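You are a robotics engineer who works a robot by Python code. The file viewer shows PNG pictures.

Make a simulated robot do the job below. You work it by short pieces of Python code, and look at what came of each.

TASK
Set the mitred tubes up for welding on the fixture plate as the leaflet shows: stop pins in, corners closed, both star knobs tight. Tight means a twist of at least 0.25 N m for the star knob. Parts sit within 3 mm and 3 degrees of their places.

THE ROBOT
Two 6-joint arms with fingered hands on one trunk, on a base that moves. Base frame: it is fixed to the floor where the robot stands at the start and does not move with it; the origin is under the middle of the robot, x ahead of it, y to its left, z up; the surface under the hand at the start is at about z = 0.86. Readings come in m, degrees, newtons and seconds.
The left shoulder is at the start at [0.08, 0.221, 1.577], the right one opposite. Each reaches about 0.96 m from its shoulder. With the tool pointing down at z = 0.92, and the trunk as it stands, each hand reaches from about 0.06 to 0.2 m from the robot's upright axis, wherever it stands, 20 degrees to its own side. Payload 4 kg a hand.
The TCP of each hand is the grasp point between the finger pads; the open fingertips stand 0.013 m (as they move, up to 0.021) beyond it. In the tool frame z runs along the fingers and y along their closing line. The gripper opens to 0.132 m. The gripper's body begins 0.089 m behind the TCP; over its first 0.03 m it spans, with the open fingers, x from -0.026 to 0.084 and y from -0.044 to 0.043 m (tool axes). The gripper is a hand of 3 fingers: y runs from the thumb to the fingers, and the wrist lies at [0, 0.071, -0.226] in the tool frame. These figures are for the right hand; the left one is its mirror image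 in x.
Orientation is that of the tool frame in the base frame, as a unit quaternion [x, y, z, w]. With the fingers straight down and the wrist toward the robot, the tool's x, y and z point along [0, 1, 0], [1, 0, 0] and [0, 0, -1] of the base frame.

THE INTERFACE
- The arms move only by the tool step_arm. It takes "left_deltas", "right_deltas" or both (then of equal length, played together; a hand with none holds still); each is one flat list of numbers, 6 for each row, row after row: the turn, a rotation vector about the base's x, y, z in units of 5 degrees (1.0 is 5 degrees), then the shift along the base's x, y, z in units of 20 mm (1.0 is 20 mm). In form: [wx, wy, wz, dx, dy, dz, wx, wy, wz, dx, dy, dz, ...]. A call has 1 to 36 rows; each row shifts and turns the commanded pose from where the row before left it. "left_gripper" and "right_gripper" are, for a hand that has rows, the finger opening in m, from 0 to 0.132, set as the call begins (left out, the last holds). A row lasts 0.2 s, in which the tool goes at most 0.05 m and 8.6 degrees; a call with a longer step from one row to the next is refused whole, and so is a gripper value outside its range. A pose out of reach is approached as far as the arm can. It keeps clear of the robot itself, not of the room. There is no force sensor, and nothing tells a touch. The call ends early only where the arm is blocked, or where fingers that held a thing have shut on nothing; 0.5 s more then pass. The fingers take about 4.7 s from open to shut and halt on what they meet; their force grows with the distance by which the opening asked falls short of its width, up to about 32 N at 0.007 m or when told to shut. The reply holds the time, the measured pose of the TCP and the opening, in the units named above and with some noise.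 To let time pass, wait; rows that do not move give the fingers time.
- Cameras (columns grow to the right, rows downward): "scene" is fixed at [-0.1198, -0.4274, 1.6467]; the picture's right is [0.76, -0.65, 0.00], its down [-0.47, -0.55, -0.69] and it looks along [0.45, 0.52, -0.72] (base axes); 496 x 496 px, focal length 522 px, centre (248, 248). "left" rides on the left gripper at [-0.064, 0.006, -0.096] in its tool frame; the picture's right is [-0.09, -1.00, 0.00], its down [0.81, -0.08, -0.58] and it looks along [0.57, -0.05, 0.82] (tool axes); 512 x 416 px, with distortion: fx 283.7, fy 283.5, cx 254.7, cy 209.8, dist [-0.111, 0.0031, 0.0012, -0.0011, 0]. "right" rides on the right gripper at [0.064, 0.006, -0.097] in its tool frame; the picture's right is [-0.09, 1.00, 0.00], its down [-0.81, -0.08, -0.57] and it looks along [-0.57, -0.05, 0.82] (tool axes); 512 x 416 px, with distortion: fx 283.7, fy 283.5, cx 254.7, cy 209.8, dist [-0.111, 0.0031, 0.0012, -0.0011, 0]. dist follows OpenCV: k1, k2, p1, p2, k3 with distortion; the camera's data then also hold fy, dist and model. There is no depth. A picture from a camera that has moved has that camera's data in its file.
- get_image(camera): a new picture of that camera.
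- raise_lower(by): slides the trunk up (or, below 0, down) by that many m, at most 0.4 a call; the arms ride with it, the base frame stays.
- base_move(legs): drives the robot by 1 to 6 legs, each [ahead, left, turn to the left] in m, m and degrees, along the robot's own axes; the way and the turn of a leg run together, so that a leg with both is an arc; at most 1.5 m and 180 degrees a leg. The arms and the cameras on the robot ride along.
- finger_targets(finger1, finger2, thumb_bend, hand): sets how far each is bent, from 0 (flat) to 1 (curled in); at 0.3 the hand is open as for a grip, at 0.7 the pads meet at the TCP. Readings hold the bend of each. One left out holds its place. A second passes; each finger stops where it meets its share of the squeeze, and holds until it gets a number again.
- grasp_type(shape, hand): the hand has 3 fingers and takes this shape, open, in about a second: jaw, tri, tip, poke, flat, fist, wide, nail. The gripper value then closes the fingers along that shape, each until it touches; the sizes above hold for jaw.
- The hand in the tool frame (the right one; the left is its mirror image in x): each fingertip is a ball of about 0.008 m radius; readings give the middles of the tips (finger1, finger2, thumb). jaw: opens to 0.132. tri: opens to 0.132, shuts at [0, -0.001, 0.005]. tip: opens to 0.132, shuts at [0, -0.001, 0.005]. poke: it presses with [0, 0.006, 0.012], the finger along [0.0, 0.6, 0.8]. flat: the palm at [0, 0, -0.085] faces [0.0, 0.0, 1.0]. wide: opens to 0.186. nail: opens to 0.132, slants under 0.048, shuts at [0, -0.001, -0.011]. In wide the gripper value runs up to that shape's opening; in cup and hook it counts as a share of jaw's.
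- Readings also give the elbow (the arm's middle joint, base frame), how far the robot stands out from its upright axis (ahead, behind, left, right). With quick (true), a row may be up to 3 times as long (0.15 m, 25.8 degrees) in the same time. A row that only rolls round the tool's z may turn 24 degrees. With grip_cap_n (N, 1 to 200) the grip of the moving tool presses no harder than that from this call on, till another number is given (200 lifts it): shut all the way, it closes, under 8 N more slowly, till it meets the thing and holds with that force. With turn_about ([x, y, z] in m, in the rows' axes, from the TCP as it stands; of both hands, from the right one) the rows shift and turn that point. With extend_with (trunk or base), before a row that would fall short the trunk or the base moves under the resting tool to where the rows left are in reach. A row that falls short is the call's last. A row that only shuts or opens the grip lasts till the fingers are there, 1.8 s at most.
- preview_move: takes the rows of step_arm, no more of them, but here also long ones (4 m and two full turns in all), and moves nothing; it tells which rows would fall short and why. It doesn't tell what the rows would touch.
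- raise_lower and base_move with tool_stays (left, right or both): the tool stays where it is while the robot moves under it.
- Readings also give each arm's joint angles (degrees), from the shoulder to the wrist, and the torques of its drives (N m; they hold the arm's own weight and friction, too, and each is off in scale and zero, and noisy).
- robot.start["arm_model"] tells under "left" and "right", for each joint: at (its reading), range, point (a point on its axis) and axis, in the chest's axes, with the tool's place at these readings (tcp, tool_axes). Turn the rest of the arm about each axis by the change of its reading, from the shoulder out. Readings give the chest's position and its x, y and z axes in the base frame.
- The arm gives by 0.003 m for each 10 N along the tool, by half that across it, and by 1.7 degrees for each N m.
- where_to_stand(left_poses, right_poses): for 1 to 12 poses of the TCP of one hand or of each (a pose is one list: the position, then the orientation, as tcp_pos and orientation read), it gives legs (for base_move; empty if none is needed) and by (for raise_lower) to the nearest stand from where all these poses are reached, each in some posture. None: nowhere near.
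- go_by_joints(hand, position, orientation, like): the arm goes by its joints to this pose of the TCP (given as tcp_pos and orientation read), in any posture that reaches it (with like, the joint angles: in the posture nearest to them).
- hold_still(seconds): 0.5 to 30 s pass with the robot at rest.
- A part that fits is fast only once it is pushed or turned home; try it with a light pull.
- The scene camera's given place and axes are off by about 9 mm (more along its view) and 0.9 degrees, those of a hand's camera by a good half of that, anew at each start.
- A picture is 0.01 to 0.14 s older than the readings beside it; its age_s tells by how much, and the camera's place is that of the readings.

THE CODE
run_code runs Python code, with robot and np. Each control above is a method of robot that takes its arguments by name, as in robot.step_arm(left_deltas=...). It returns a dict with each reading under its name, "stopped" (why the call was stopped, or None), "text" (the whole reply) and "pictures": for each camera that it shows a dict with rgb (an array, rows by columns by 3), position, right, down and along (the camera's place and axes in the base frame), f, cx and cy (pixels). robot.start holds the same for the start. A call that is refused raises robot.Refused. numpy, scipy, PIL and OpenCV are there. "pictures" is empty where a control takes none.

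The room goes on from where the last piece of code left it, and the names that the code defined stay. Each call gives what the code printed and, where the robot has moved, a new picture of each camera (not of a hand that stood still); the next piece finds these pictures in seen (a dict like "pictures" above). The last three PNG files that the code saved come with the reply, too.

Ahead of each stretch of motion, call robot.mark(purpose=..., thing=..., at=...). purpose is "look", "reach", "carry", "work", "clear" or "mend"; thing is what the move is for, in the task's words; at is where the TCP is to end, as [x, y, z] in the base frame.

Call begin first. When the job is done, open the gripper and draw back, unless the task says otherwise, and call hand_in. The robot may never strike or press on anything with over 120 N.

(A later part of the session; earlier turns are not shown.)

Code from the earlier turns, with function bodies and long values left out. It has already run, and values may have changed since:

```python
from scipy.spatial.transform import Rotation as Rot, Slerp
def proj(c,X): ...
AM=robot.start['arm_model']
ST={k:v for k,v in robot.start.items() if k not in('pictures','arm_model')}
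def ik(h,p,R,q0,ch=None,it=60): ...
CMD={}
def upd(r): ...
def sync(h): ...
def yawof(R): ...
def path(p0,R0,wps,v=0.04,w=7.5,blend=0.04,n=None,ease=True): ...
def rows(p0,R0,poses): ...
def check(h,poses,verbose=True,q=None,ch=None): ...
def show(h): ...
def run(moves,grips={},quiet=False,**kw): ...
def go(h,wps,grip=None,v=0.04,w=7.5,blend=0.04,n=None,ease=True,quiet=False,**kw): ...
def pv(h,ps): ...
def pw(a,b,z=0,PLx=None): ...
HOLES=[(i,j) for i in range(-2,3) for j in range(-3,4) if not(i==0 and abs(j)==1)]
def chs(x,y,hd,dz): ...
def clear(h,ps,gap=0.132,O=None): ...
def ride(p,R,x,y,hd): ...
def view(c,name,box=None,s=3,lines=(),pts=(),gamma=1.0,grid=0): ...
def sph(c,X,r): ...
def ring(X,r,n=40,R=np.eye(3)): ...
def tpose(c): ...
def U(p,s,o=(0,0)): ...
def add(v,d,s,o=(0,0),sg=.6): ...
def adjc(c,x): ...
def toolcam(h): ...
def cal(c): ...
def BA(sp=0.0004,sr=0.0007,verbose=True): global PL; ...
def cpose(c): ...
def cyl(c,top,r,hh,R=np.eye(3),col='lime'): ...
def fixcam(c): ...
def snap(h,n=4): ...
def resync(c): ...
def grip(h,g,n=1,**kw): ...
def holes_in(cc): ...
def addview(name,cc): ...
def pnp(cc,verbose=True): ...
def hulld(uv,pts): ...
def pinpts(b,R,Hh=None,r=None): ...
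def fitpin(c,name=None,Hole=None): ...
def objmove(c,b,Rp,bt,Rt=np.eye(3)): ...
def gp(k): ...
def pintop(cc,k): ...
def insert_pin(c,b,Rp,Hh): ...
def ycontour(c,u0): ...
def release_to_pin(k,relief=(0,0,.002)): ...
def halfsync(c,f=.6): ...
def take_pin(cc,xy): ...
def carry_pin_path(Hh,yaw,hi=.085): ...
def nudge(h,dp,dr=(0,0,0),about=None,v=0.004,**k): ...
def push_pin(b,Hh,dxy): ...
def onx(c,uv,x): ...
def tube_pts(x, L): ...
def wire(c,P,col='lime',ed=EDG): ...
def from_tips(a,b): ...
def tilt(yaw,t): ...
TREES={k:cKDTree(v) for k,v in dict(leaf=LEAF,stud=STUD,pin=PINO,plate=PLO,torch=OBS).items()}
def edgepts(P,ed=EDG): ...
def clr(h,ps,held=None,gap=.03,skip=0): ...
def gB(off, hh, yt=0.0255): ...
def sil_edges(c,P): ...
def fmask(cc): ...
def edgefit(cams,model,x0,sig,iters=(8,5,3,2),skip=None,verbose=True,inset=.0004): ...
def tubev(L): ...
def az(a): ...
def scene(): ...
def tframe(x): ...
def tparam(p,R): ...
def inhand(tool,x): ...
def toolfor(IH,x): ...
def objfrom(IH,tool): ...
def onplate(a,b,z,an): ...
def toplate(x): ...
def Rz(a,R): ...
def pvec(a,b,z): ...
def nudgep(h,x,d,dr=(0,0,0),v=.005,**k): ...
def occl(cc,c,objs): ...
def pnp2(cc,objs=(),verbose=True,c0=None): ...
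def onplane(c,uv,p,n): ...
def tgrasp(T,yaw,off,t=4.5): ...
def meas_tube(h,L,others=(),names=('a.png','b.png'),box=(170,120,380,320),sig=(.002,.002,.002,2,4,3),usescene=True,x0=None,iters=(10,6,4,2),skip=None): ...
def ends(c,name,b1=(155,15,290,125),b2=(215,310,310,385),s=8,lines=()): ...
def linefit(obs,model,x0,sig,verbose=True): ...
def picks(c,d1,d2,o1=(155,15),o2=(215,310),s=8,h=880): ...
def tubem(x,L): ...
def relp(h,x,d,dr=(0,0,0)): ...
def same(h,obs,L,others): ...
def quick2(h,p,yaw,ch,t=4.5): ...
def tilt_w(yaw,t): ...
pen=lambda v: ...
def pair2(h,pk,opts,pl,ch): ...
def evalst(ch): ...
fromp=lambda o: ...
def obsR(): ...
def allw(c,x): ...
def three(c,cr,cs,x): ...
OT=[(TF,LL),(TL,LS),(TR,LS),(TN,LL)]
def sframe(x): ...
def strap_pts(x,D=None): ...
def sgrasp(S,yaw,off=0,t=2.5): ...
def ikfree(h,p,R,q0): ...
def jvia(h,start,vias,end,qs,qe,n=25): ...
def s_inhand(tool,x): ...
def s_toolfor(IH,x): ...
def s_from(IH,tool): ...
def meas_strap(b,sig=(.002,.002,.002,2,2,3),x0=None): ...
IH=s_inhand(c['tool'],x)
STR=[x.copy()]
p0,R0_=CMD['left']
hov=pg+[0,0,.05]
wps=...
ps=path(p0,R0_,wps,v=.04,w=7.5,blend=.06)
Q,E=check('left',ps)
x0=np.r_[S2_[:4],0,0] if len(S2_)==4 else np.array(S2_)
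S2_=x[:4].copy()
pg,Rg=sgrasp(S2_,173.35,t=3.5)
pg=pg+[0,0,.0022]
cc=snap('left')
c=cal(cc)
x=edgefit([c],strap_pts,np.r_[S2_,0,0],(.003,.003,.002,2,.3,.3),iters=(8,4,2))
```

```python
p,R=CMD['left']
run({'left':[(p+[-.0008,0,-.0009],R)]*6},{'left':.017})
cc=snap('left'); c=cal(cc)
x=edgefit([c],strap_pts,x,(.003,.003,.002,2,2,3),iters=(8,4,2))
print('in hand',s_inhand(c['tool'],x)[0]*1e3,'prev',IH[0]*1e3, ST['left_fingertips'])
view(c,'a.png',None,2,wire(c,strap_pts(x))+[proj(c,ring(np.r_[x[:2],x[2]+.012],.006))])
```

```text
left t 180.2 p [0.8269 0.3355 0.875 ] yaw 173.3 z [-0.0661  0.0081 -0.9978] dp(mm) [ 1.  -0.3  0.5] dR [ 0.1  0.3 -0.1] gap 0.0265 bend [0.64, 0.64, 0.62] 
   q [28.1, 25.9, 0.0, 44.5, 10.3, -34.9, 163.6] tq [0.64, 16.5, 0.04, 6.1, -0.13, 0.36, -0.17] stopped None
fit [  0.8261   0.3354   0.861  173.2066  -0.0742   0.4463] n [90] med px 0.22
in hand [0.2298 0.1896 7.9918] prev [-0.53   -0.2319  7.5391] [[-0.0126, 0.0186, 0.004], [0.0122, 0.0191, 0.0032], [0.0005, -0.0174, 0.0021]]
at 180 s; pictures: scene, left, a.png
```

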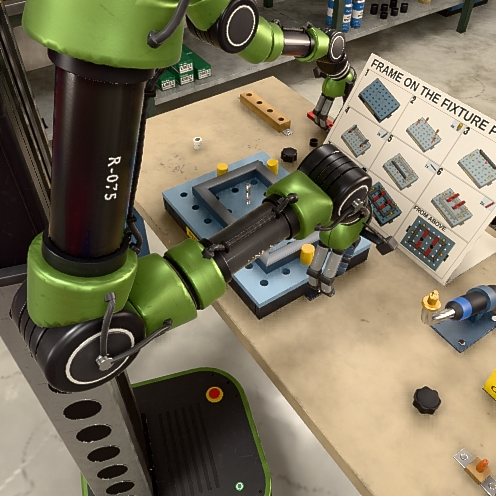

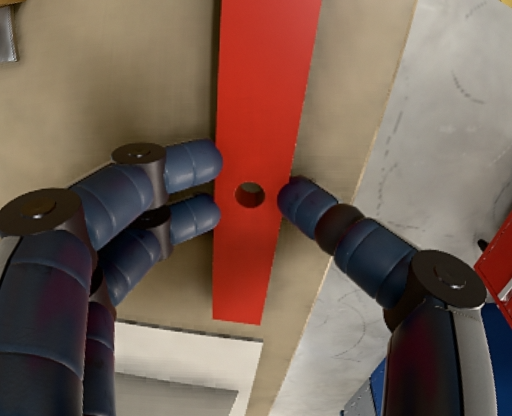

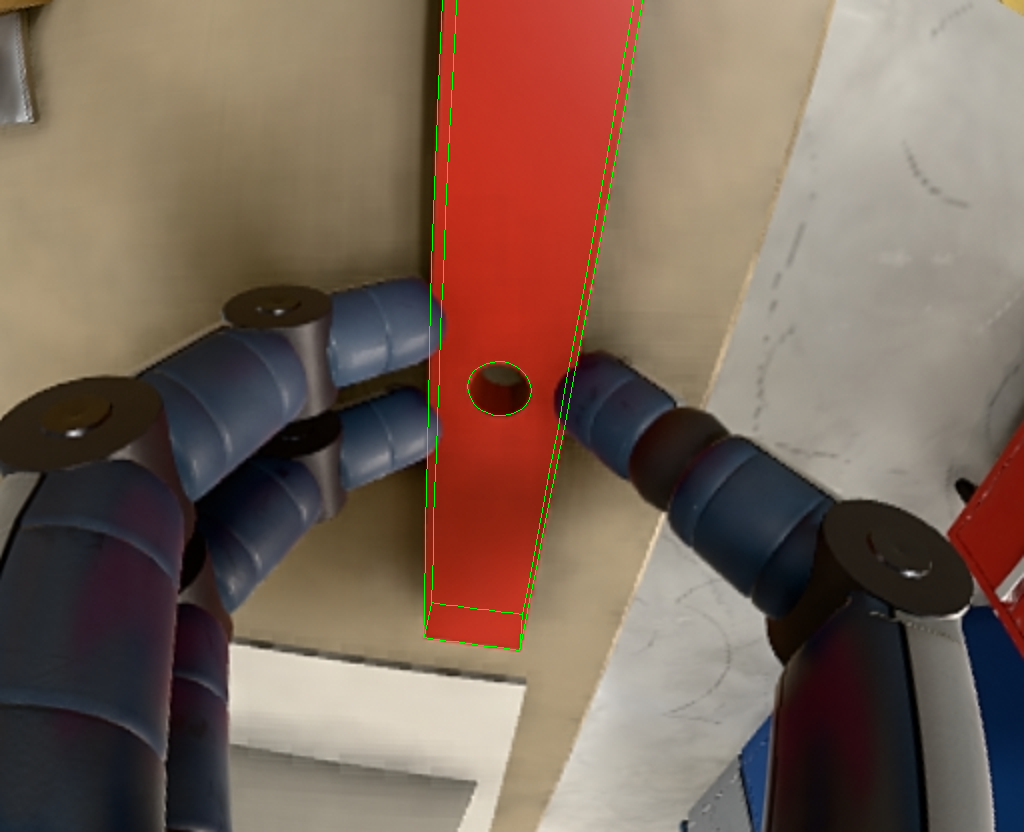

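```python
IH=s_inhand(c['tool'],x)
xg=onplate(0,.05,.025,90); pt,Rt=s_toolfor(IH,xg); print(pt,yawof(Rt))
p0,R0_=CMD['left']
held=np.array([[u,v,w] for u in np.linspace(-.084,.084,15) for v in (-.0135,.0135) for w in (.002,.014)])
wps=[(p0+[0,.004,.05],R0_),(np.array([.77,.365,.99]),Rz(-12,R0_)),(np.array([.60,.33,1.02]),Rz(38,Rt)),(pt+[0.012,0.005,.07],Rt),(pt+[0,0,.036],Rt)]
ps=path(p0,R0_,wps,v=.028,w=6,blend=.06)
pv('left',ps); clr('left',ps,held,gap=.027)
Q,E=check('left',ps)
for (p,R),q in zip(ps,Q): print(np.round(p,3),round(yawof(R)),np.round(q))
print(robot.preview_move(left_deltas=rows(*CMD['left'],ps+[(pt+[0,0,.018],Rt),(pt-[0,0,.003],Rt)]))['text'])
```

```text
[0.4279 0.2142 0.9495] 82.98082831384941
left n 22 maxerr 0.0001 min [ 10. -31.   0.  48.   9. -96.  98.] max [ 36.  25.   0. 127.  36. -37. 165.] end [ 10. -31.   0. 124.  35. -88.  98.]
max step (np.float64(5.876024879534985), np.float64(0.027421449437829926))
left hand would fall short: row 18, 19, 20, 21, 22 (row 18: the arm would meet the robot's body; short by 0.012 m and 2.0 degrees; another posture of the arm reaches the last pose; with extend_with the robot looks for a place from which the rows are in reach)
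left fingertips at the last pose, as now bent (base frame): [[0.443, 0.232, 0.985], [0.419, 0.235, 0.985], [0.426, 0.197, 0.984]]
{'leaf': 'hand 47@0 part 39@5', 'stud': 'hand 1@21 part 9@21', 'pin': 'hand 54@21 part 38@21', 'plate': 'hand 49@21 part 59@21', 'torch': 'hand 373@21 part 422@21'}
left n 22 maxerr 0.0001 min [ 10. -31.   0.  48.   9. -96.  98.] max [ 36.  25.   0. 127.  36. -37. 165.] end [ 10. -31.   0. 124.  35. -88.  98.]
[0.826 0.337 0.888] 173 [ 28.  25.   0.  48.  10. -37. 164.]
[0.824 0.34  0.913] 173 [ 28.  23.   0.  56.   9. -43. 165.]
[0.813 0.345 0.937] 171 [ 29.  19.   0.  65.  10. -49. 162.]
[0.799 0.352 0.956] 168 [ 31.  17.   0.  72.  13. -55. 157.]
[0.78  0.358 0.974] 164 [ 32.  13.   0.  80.  16. -60. 153.]
[0.757 0.359 0.987] 160 [ 33.  10.   0.  86.  18. -65. 148.]
[0.736 0.357 0.995] 154 [ 34.   7.   0.  91.  22. -69. 142.]
[0.713 0.353 1.   ] 148 [ 34.   5.   0.  96.  24. -73. 137.]
[0.688 0.348 1.004] 142 [ 35.   1.   0. 100.  27. -77. 132.]
[0.664 0.343 1.009] 136 [ 35.  -2.   0. 104.  29. -81. 127.]
[0.639 0.337 1.013] 130 [ 36.  -5.   0. 108.  31. -85. 122.]
[0.615 0.33  1.016] 124 [ 35.  -8.   0. 111.  32. -88. 117.]
[0.592 0.32  1.018] 119 [ 35. -11.   0. 115.  34. -91. 113.]
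[0.568 0.307 1.02 ] 113 [ 33. -14.   0. 118.  34. -93. 110.]
[0.545 0.292 1.02 ] 108 [ 31. -17.   0. 120.  35. -94. 107.]
[0.523 0.277 1.02 ] 103 [ 28. -20.   0. 122.  35. -95. 105.]
[0.5   0.261 1.02 ] 97 [ 25. -23.   0. 125.  36. -95. 103.]
[0.478 0.246 1.019] 92 [ 21. -25.   0. 126.  36. -96. 101.]
[0.46  0.234 1.018] 87 [ 17. -27.   0. 127.  36. -96.  99.]
[0.44 0.22 1.01] 83 [ 12. -30.   0. 127.  36. -93.  99.]
[0.431 0.215 0.993] 83 [ 10. -31.   0. 125.  35. -89.  98.]
[0.428 0.214 0.986] 83 [ 10. -31.   0. 124.  35. -88.  98.]
left hand would fall short: row 18, 19, 20, 21, 22, 23, 24 (row 18: the arm would meet the robot's body; short by 0.012 m and 2.0 degrees; another posture of the arm reaches the last pose; with extend_with the robot looks for a place from which the rows are in reach)
left fingertips at the last pose, as now bent (base frame): [[0.443, 0.232, 0.946], [0.419, 0.235, 0.946], [0.426, 0.197, 0.945]]
at 180 s; pictures: scene
```

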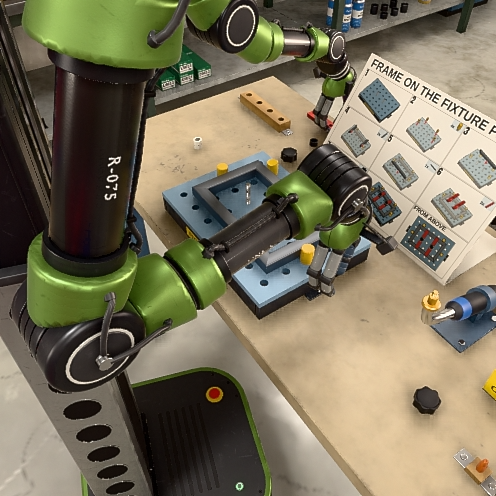

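```python
print(AM['left']['range'],AM['right']['range']); print(ST['stands out'],ST['robot x, y, heading'],ST['chest position'])
def sweep(h,b,ch,t,z,yaws,q0):
    Q=[];E=[];q=np.array(q0,float)
    for y in yaws:
        R=tilt(y,t); p=pw(0,b,z)-R@[0,0,.004]
        q,e=ik(h,p,R,q,ch); Q.append(q);E.append(e)
    return np.array(Q),np.array(E)
for bx in (-.13,-.15,-.17,-.19,-.21):
  for t in (6,9,12):
    ch=chs(bx,.1654-(bx-.4216)*np.tan(np.radians(7.045)),-7.045,0); o=[]
    for z in (.069,.054):
        Q,E=sweep('left',.05,ch,t,z,np.arange(140,-190,-15),[-15,10,0,70,10,-50,160])
        o.append('e%.4f q3 %d..%d q5 %d q4 %d q6 %d..%d'%(E.max(),Q[:,3].min(),Q[:,3].max(),Q[:,5].min(),abs(Q[:,4]).max(),Q[:,6].min(),Q[:,6].max()))
    print(bx,t,o)
```

```text
[[-107.0, 107.0], [-66.0, 124.0], [0.0, 0.0], [2.0, 147.0], [-164.0, 164.0], [-115.0, 115.0], [-172.0, 172.0]] [[-107.0, 107.0], [-66.0, 124.0], [0.0, 0.0], [2.0, 147.0], [-164.0, 164.0], [-115.0, 115.0], [-172.0, 172.0]]
[0.649, 0.29, 0.566, 0.333] [0.0943, 0.1446, -25.1] [0.1004, 0.1478, 1.577]
-0.13 6 ['e0.0383 q3 59..83 q5 -115 q4 34 q6 -142..163', 'e0.0216 q3 55..80 q5 -115 q4 34 q6 -141..163']
-0.13 9 ['e0.0316 q3 63..80 q5 -115 q4 31 q6 -143..164', 'e0.0159 q3 60..78 q5 -115 q4 31 q6 -142..164']
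-0.13 12 ['e0.0234 q3 67..78 q5 -115 q4 28 q6 -144..165', 'e0.0084 q3 64..75 q5 -115 q4 28 q6 -144..164']
-0.15 6 ['e0.0226 q3 52..78 q5 -115 q4 34 q6 -142..162', 'e0.0051 q3 48..76 q5 -115 q4 34 q6 -141..162']
-0.15 9 ['e0.0183 q3 57..76 q5 -115 q4 31 q6 -143..163', 'e0.0020 q3 53..73 q5 -115 q4 31 q6 -143..163']
-0.15 12 ['e0.0119 q3 61..73 q5 -115 q4 28 q6 -145..164', 'e0.0000 q3 58..71 q5 -114 q4 28 q6 -144..163']
-0.17 6 ['e0.0030 q3 44..74 q5 -115 q4 34 q6 -142..161', 'e0.0001 q3 39..71 q5 -111 q4 34 q6 -141..161']
-0.17 9 ['e0.0021 q3 50..71 q5 -115 q4 31 q6 -144..162', 'e0.0001 q3 46..68 q5 -112 q4 31 q6 -143..161']
-0.17 12 ['e0.0000 q3 55..68 q5 -114 q4 28 q6 -145..163', 'e0.0000 q3 51..65 q5 -111 q4 28 q6 -144..162']
-0.19 6 ['e0.0001 q3 32..69 q5 -110 q4 33 q6 -143..160', 'e0.0001 q3 23..66 q5 -104 q4 34 q6 -142..159']
-0.19 9 ['e0.0001 q3 41..66 q5 -111 q4 31 q6 -144..161', 'e0.0001 q3 35..63 q5 -107 q4 31 q6 -143..160']
-0.19 12 ['e0.0000 q3 47..63 q5 -111 q4 28 q6 -145..162', 'e0.0000 q3 43..59 q5 -108 q4 28 q6 -144..161']
-0.21 6 ['e0.6987 q3 2..63 q5 -110 q4 130 q6 -26..172', 'e0.6800 q3 2..60 q5 -115 q4 110 q6 -37..172']
-0.21 9 ['e0.0001 q3 27..60 q5 -105 q4 31 q6 -144..160', 'e0.0007 q3 12..57 q5 -97 q4 31 q6 -143..159']
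-0.21 12 ['e0.0000 q3 37..56 q5 -107 q4 28 q6 -145..161', 'e0.0001 q3 31..53 q5 -102 q4 28 q6 -144..160']
at 180 s; pictures: none, as the robot has not moved
```

```python
cs=scene()
def foot(x,y,hd,z):
    R=Rot.from_euler('z',hd,degrees=True).as_matrix(); q=np.array([[.31,.29,z],[.31,-.29,z],[-.30,-.29,z],[-.30,.29,z],[.31,.29,z]])
    q=np.vstack([np.linspace(q[i],q[i+1],8) for i in range(4)])
    return q@R.T+[x,y,0]
L=[(proj(cs,foot(.0943,.1446,-25.1,.28)),'yellow'),(proj(cs,foot(-.19,.241,-7,0)),'cyan'),(proj(cs,foot(-.19,.241,-7,.28)),'magenta')]
view(cs,'a.png',None,2,L,gamma=.7)
c0=dict(cs); c0['rgb']=robot.start['pictures']['scene']['rgb']
view(c0,'b.png',None,2,L,gamma=.7)
```

```text
at 180 s; pictures: a.png, b.png
```

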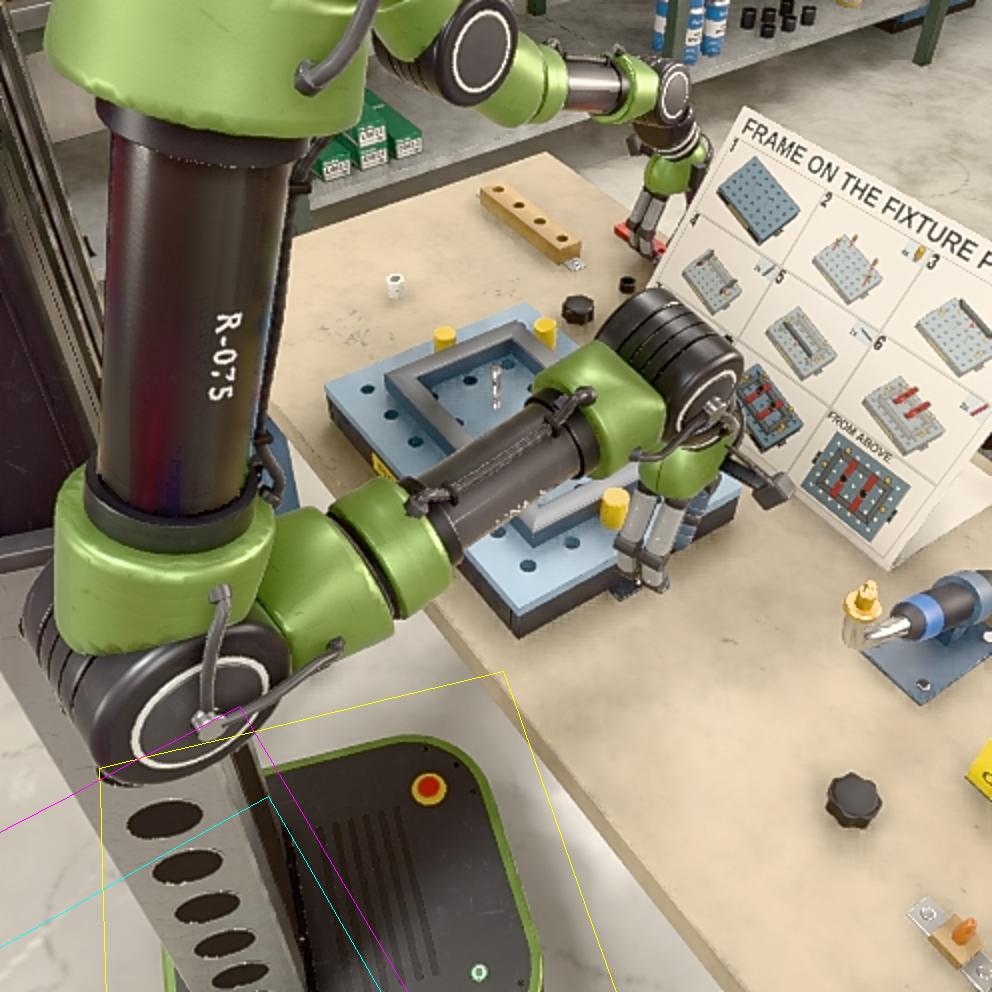

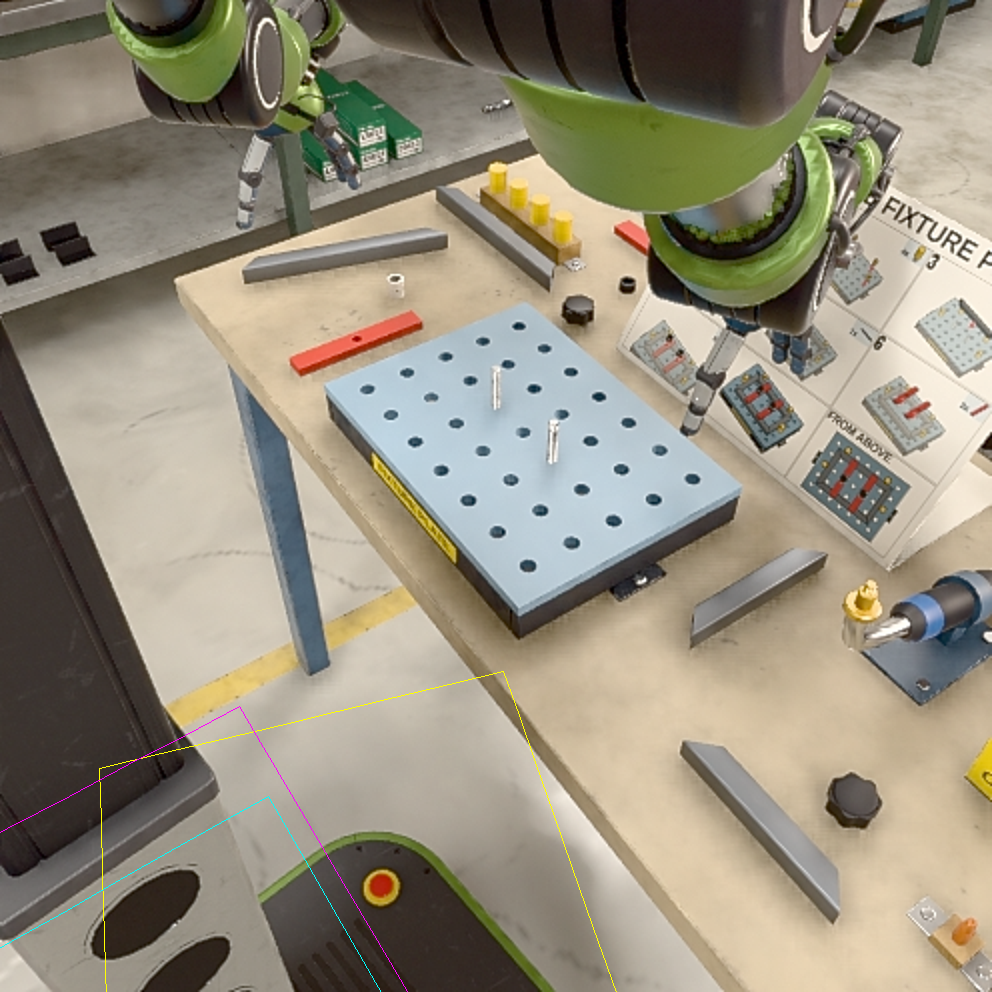

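```python
robot.mark(purpose='carry',thing='second clamp strap',at=list(pt))
wps=[(p0+[0,.004,.05],R0_),(np.array([.77,.365,.99]),Rz(-12,R0_)),(np.array([.62,.33,1.02]),Rz(38,Rt)),(np.array([.54,.28,1.02]),Rz(20,Rt))]
ps=path(p0,R0_,wps,v=.028,w=6,blend=.06)
pv('left',ps); clr('left',ps,held,gap=.027)
run({'left':ps})
cc=snap('left'); c=cal(cc)
x=edgefit([c],strap_pts,s_from(IH,c['tool']),(.002,.002,.001,2,2,3),iters=(8,4,2))
print('in hand',s_inhand(c['tool'],x)[0]*1e3,'prev',IH[0]*1e3, ST['left_fingertips'])
```

```text
left n 17 maxerr 0.0001 min [ 28. -17.   0.  48.   9. -96. 105.] max [ 35.  25.   0. 120.  35. -37. 165.] end [ 29. -17.   0. 120.  35. -96. 105.]
max step (np.float64(5.880760644011666), np.float64(0.0287258600590843))
every row is in reach
left fingertips at the last pose, as now bent (base frame): [[0.548, 0.302, 1.019], [0.524, 0.296, 1.019], [0.544, 0.263, 1.018]]
{'leaf': 'hand 47@0 part 39@6', 'stud': 'hand 117@16 part 58@16', 'pin': 'hand 56@16 part 59@12', 'plate': 'hand 83@12 part 89@9', 'torch': 'hand 464@16 part 473@16'}
left t 184.8 p [0.5409 0.2814 1.0219] yaw 103.0 z [-0.02    0.0701 -0.9973] dp(mm) [0.9 1.4 1.9] dR [-0.1  0.1  0. ] gap 0.0259 bend [0.64, 0.64, 0.62] 
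   q [29.3, -17.4, 0.0, 121.0, 35.6, -96.2, 105.0] tq [0.8, 4.39, -0.3, 7.46, 0.58, 0.27, -0.16] stopped None
fit [  0.5406   0.2819   1.0077 102.8668   0.5912   1.0441] n [88] med px 0.20
in hand [ 0.1035 -0.1068  8.3378] prev [0.2298 0.1896 7.9918] [[-0.0126, 0.0186, 0.004], [0.0116, 0.0193, 0.0042], [0.0005, -0.0174, 0.0021]]
at 185 s; pictures: scene, left
```

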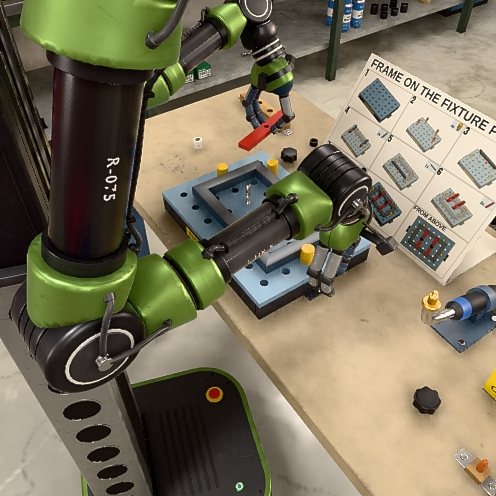

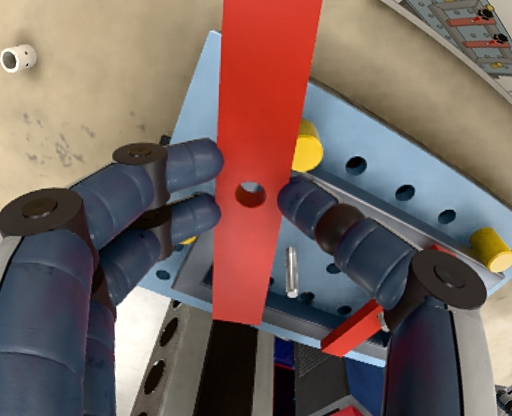

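```python
IH=s_inhand(c['tool'],x)
def leg(tx,ty,th):
    x0,y0,h0=ST['robot x, y, heading']; d=np.radians(th-h0); m=np.radians((h0+th)/2); v=np.array([tx-x0,ty-y0])
    k=1 if abs(d)<1e-4 else (d/2)/np.sin(d/2)
    return [float(k*(v@[np.cos(m),np.sin(m)])),float(k*(v@[-np.sin(m),np.cos(m)])),float(th-h0)]
ch=chs(0,.18,-12,0)
check('left',[CMD['left'],(pt+[0,0,.05],Rt),(pt,Rt)],ch=ch); check('right',[CMD['right']],ch=ch)
L=leg(0,.18,-12); print(L)
r=upd(robot.base_move(legs=[L],tool_stays='both')); print(r['stopped'],ST['robot x, y, heading'],ST['chest position'])
show('left');show('right'); sync('left'); sync('right')
ob=[tube_pts(o,l) for o,l in OT]+[strap_pts(s) for s in STR]
cr=pnp2(snap('right'),ob); cc=snap('left'); c=pnp2(cc,ob+[strap_pts(s_from(IH,cc['tool']))])
hl=lambda c:[proj(c,ring(pw(i*.05,j*.05),.008)) for i,j in HOLES]
view(c,'a.png',None,2,hl(c)); view(cr,'b.png',None,2,hl(cr))
```

```text
left n 3 maxerr 0.0002 min [ -8.  -8.   0.  99.  33. -92. 102.] max [  5.   4.   0. 109.  35. -85. 114.] end [ -8.  -8.   0. 100.  35. -85. 102.]
right n 1 maxerr 0.0 min [ -1. -18.   0. 118.  14. -67. 156.] max [ -1. -18.   0. 118.  14. -67. 156.] end [ -1. -18.   0. 118.  14. -67. 156.]
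[-0.10088224365637646, 0.0035687530986867897, 13.100000000000001]
None [-0.0017, 0.1852, -11.8] [0.0023, 0.183, 1.5778]
left t 187.9 p [0.5351 0.282  1.0215] yaw 103.0 z [-0.0141  0.0708 -0.9974] dp(mm) [-4.9  2.   1.5] dR [-0.1 -0.2 -0. ] gap 0.025 bend [0.64, 0.64, 0.63] 
   q [5.0, 3.6, 0.0, 100.6, 33.5, -90.4, 114.1] tq [0.77, 11.57, -0.31, 7.45, 0.54, 0.31, -0.16] stopped None
right t 187.9 p [ 0.342  -0.0879  1.0003] yaw -168.1 z [-0.075  -0.0164 -0.997 ] dp(mm) [-3.   2.1  0.3] dR [-0.  -0.1 -0.1] gap 0.036 bend [0.59, 0.59, 0.59] 
   q [-0.6, -18.8, 0.0, 118.6, 14.4, -67.0, 155.2] tq [0.17, 3.17, 0.0, 8.21, -0.08, 0.23, 0.08] stopped None
pnp2 pts 200 [-0.7 -0.3 -0.1 -0.8  1.9  1.3] med px 0.17
pnp2 pts 116 [ 0.7  1.  -0.1  0.9  1.5  0.8] med px 0.15
at 188 s; pictures: scene, right, left, a.png, b.png
```

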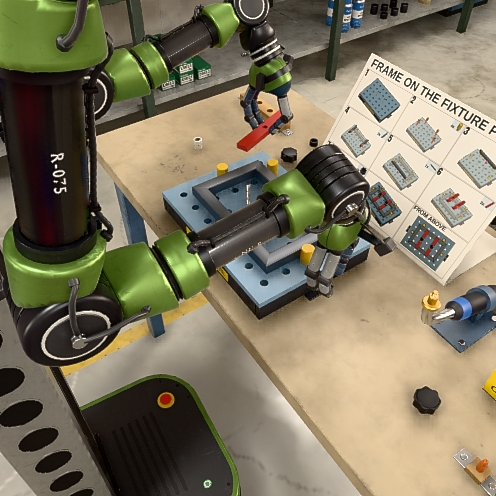

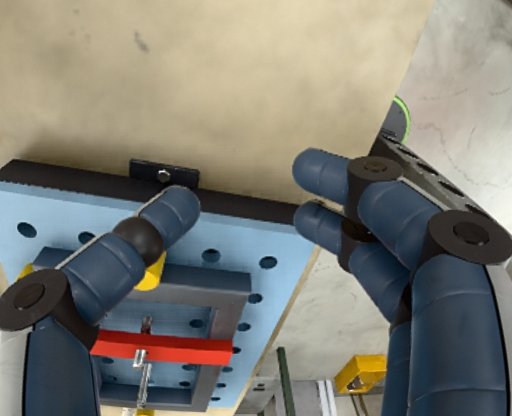

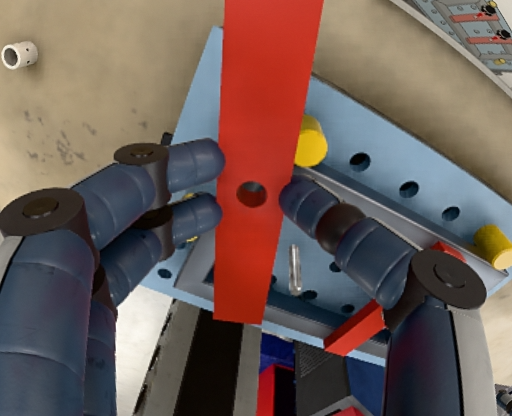

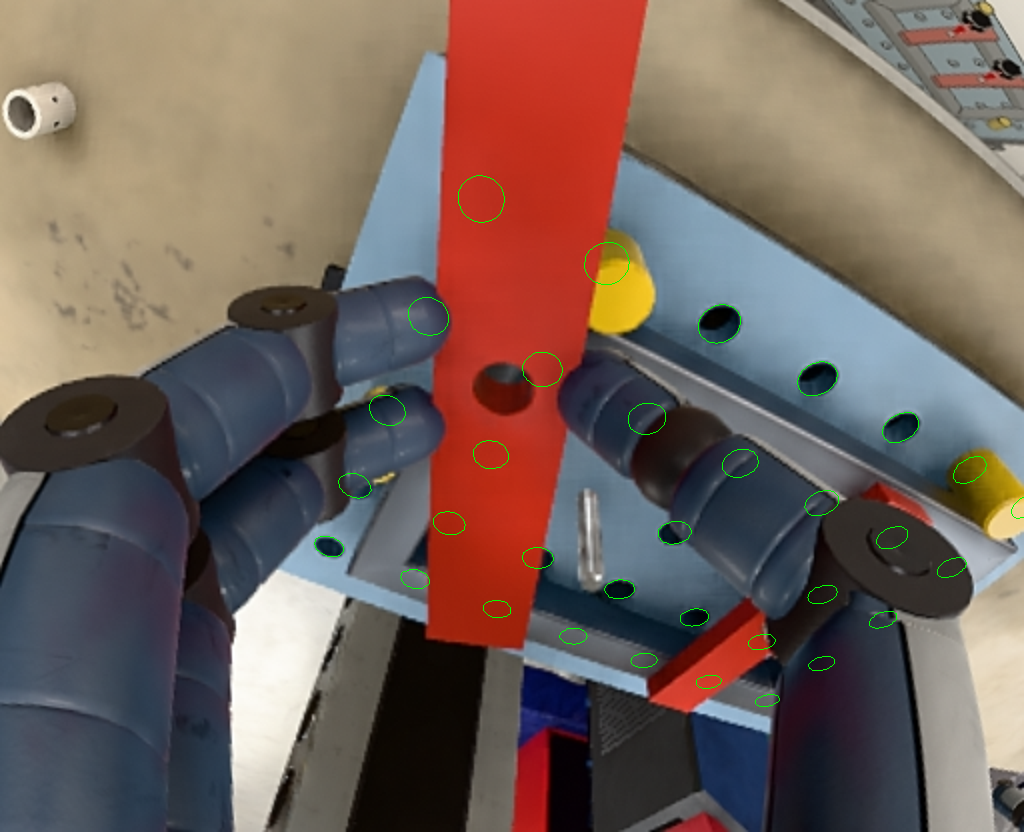

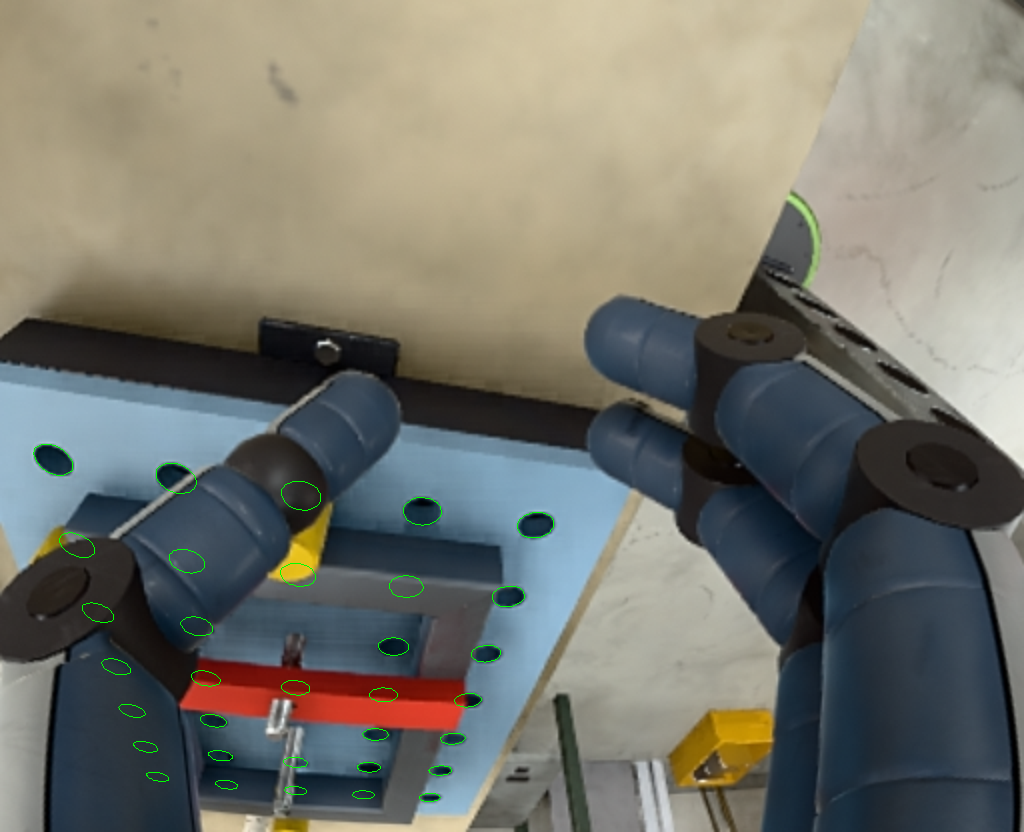

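```python
x=edgefit([c],strap_pts,s_from(IH,c['tool']),(.002,.002,.001,2,2,3),iters=(8,4,2)); IH=s_inhand(c['tool'],x); print(IH[0]*1e3)
pt,Rt=s_toolfor(IH,xg)
ps=path(*CMD['left'],[(pt+[.012,.005,.062],Rt),(pt+[0,0,.035],Rt)],v=.025,w=6,blend=.04)
pv('left',ps); run({'left':ps})
c,cr,x=meas_strap(.05)
```

```text
fit [  0.5355   0.2831   1.007  102.975    0.3615   0.0718] n [89] med px 0.16
[ 0.1927 -0.5401  8.5429]
left n 8 maxerr 0.0001 min [ -8.  -8.   0. 101.  34. -94. 105.] max [  4.   3.   0. 108.  35. -89. 113.] end [ -8.  -8.   0. 106.  35. -89. 105.]
max step (np.float64(3.9422514710588175), np.float64(0.022507294988646655))
every row is in reach
left fingertips at the last pose, as now bent (base frame): [[0.443, 0.233, 0.983], [0.42, 0.237, 0.983], [0.427, 0.198, 0.981]]
left t 189.9 p [0.4274 0.2149 0.9859] yaw 83.1 z [ 0.0108  0.0795 -0.9968] dp(mm) [-0.4 -0.   0.8] dR [0.3 0.3 0.1] gap 0.0244 bend [0.64, 0.64, 0.63] 
   q [-8.6, -7.7, 0.0, 106.7, 34.2, -89.6, 106.1] tq [0.12, 6.76, -0.07, 7.87, 0.63, 0.28, -0.2] stopped None
pnp2 pts 120 [ 1.   1.4 -0.4  0.3 -1.  -0.3] med px 0.18
pnp2 pts 200 [ 0.5  0.2  0.2 -0.6  1.4  1. ] med px 0.16
fit [ 0.4283  0.216   0.971  83.0133  0.0045 -0.3324] n [89, 15] med px 0.23
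strap [ 0.42 51.05 60.44 90.06  0.   -0.33] by grip [ 0.44 51.55 60.35 90.05  0.26 -0.37]
hole bottom [ 0.42 51.08 60.44]
at 190 s; pictures: scene, left, a.png, b.png
```

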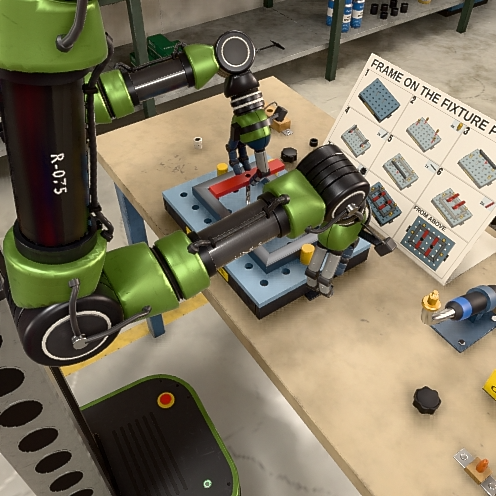

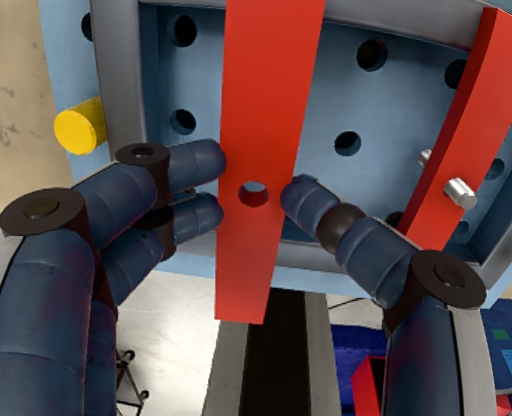

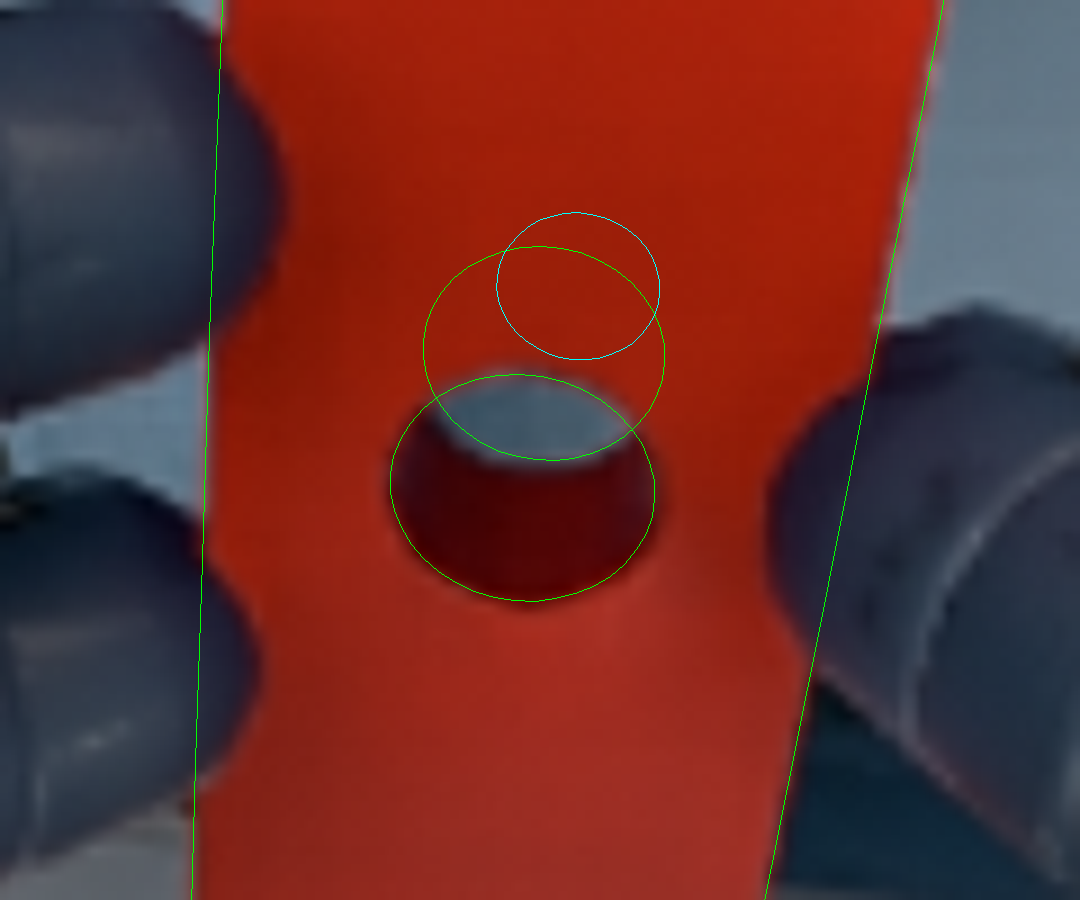

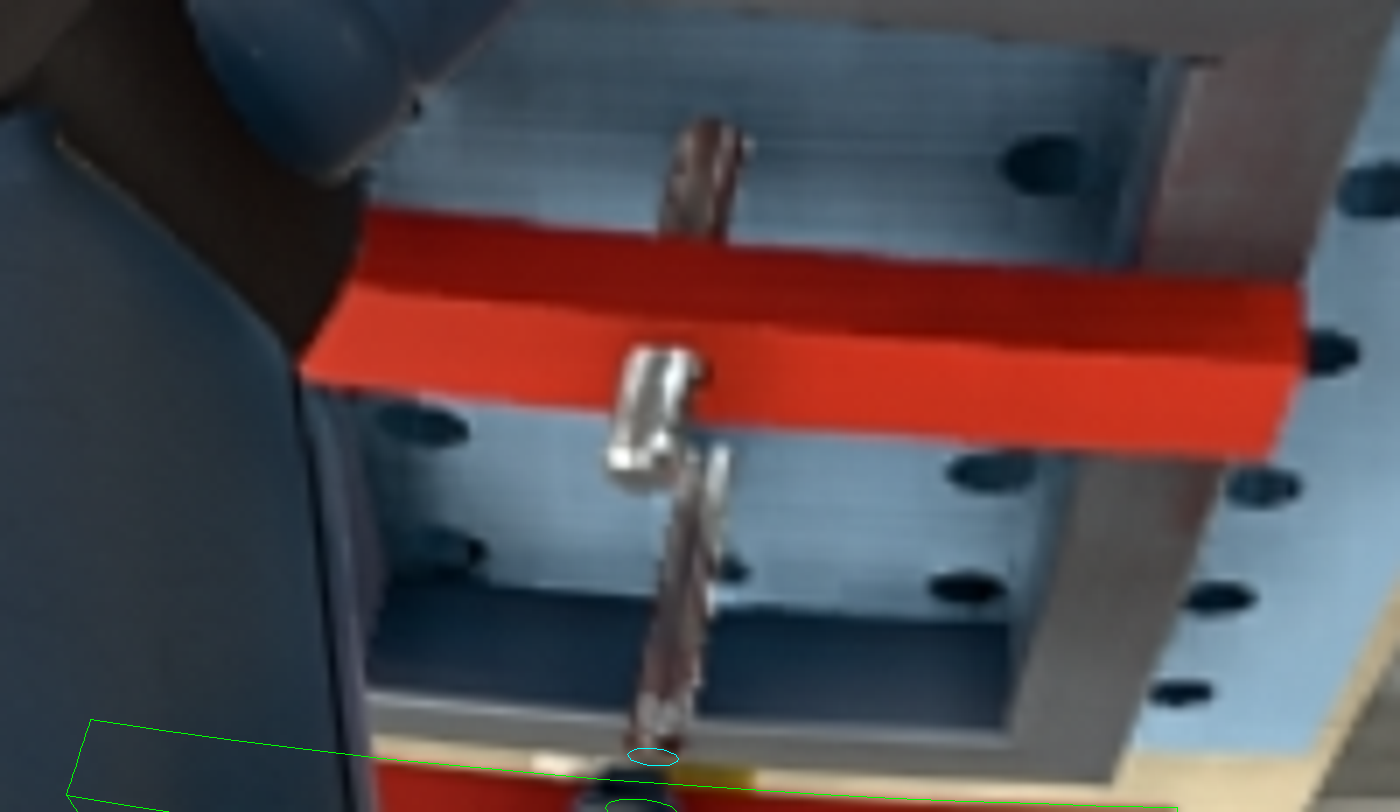

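```python
IH=s_inhand(c['tool'],x)
go('left',[relp('left',x,(-.4,-.7,-7))],v=.005)
c,cr,x=meas_strap(.05)
```

```text
left t 190.7 p [0.4289 0.2153 0.9802] yaw 83.1 z [ 0.0108  0.0795 -0.9968] dp(mm) [1.5 1.  2.1] dR [0.3 0.3 0.1] gap 0.0244 bend [0.64, 0.64, 0.63] 
   q [-8.7, -7.8, 0.0, 105.7, 34.3, -88.6, 105.5] tq [-0.05, 7.08, -0.16, 7.35, 0.54, 0.21, -0.2] stopped None
pnp2 pts 111 [-0.6  0.5 -1.1 -0.3  0.7 -0. ] med px 0.17
pnp2 pts 205 [ 0.6  0.2  0.2 -0.6  1.4  1.2] med px 0.17
fit [ 0.4275  0.2156  0.9644 83.0373  0.1698 -1.6523] n [91, 32] med px 0.20
strap [-0.28 50.54 53.82 90.08  0.17 -1.65] by grip [-0.03 50.43 54.09 90.08  0.1  -0.27]
hole bottom [-0.3  50.71 53.82]
at 191 s; pictures: scene, left, a.png, b.png
```

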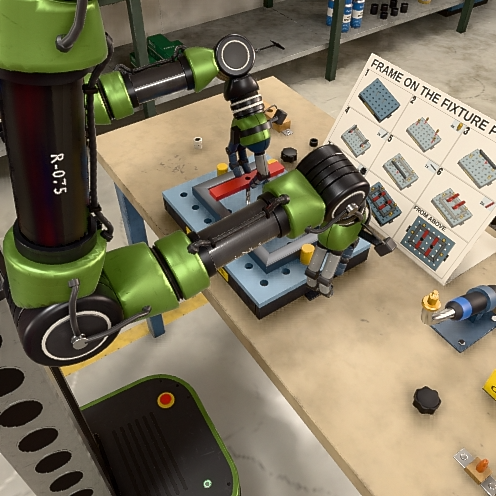

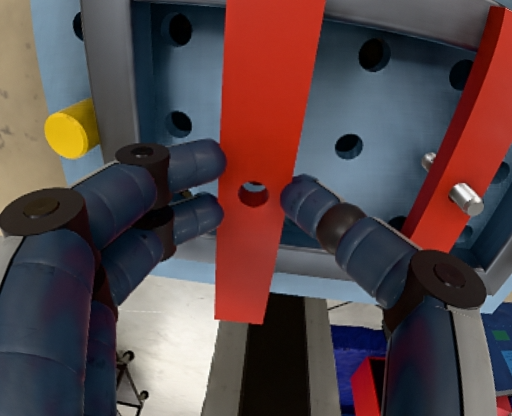

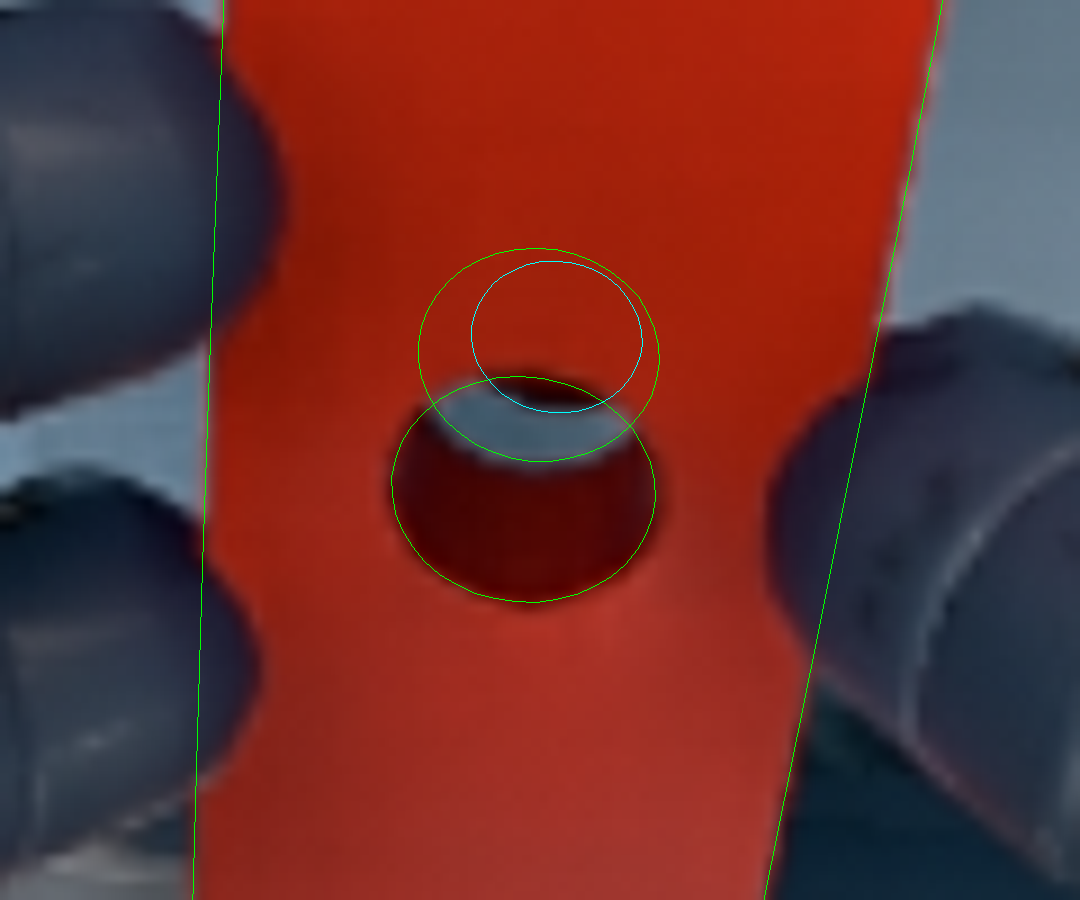

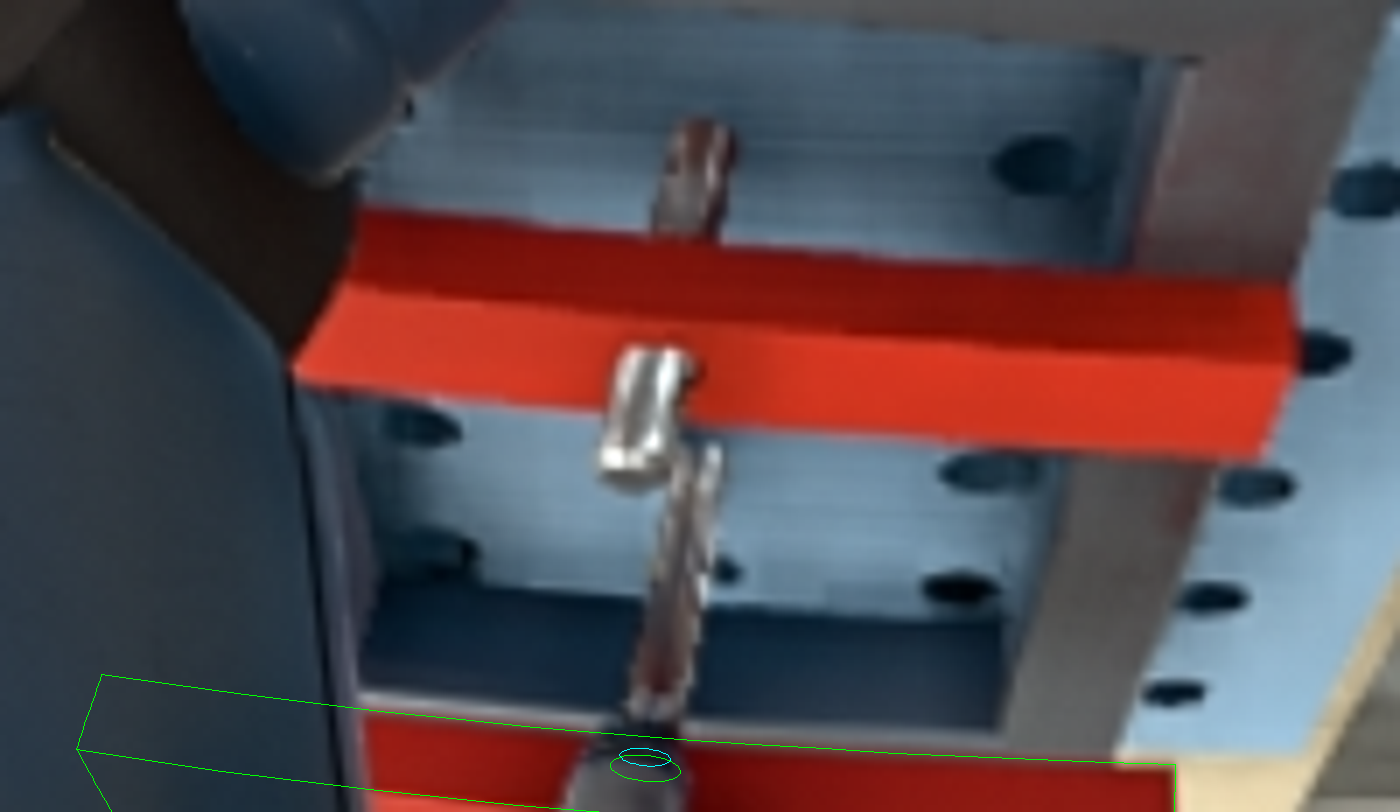

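```python
go('left',[relp('left',x,(.1,-.5,-6.5))],v=.004)
c,cr,x=meas_strap(.05)
z=toplate(x)[2]
if z<49:
    t=toplate(x)
    go('left',[relp('left',x,(-.5*t[0],.5*(50-t[1]),25.0-z))],v=.006)
    c,cr,x=meas_strap(.05)
```

```text
left t 191.5 p [0.4289 0.214  0.9717] yaw 83.1 z [ 0.0108  0.0795 -0.9968] dp(mm) [1.5 0.2 0.1] dR [0.3 0.3 0.1] gap 0.0248 bend [0.64, 0.64, 0.63] 
   q [-8.7, -7.7, 0.0, 104.5, 34.3, -87.6, 104.9] tq [0.91, 7.84, 0.0, 7.24, 0.6, 0.28, -0.17] stopped None
pnp2 pts 95 [-0.3  1.3 -0.1  0.5 -0.  -0.6] med px 0.18
pnp2 pts 200 [ 0.6  0.3  0.3 -0.8  1.5  1.1] med px 0.18
fit [ 0.4279  0.2152  0.9572 82.9841 -0.0147 -0.2433] n [90, 44] med px 0.18
strap [ 0.16 50.19 46.6  90.03 -0.01 -0.24] by grip [ 0.5  50.11 46.64 90.09  0.07 -0.3 ]
hole bottom [ 0.16 50.21 46.6 ]
left t 192.9 p [0.4286 0.2152 0.9505] yaw 83.1 z [ 0.0145  0.0752 -0.9971] dp(mm) [1.3 1.5 0.5] dR [0.1 0.1 0.1] gap 0.0248 bend [0.64, 0.64, 0.63] 
   q [-8.6, -7.8, 0.0, 101.0, 34.6, -84.5, 102.5] tq [1.0, 6.76, 0.09, 7.3, 0.61, 0.19, -0.16] stopped None
pnp2 pts 89 [-0.1  0.4 -0.4  1.3 -0.3 -0.1] med px 0.21
pnp2 pts 182 [ 0.6  0.2  0.3 -0.6  1.8  1.3] med px 0.17
fit [ 0.4282  0.2156  0.9361 82.9429 -0.0136 -1.7549] n [91, 92] med px 0.22
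strap [ 0.43 50.59 25.52 89.99 -0.01 -1.75] by grip [ 0.37 50.37 25.31 90.06 -0.16 -0.11]
hole bottom [ 0.43 50.78 25.52]
at 193 s; pictures: scene, left, a.png, b.png
```

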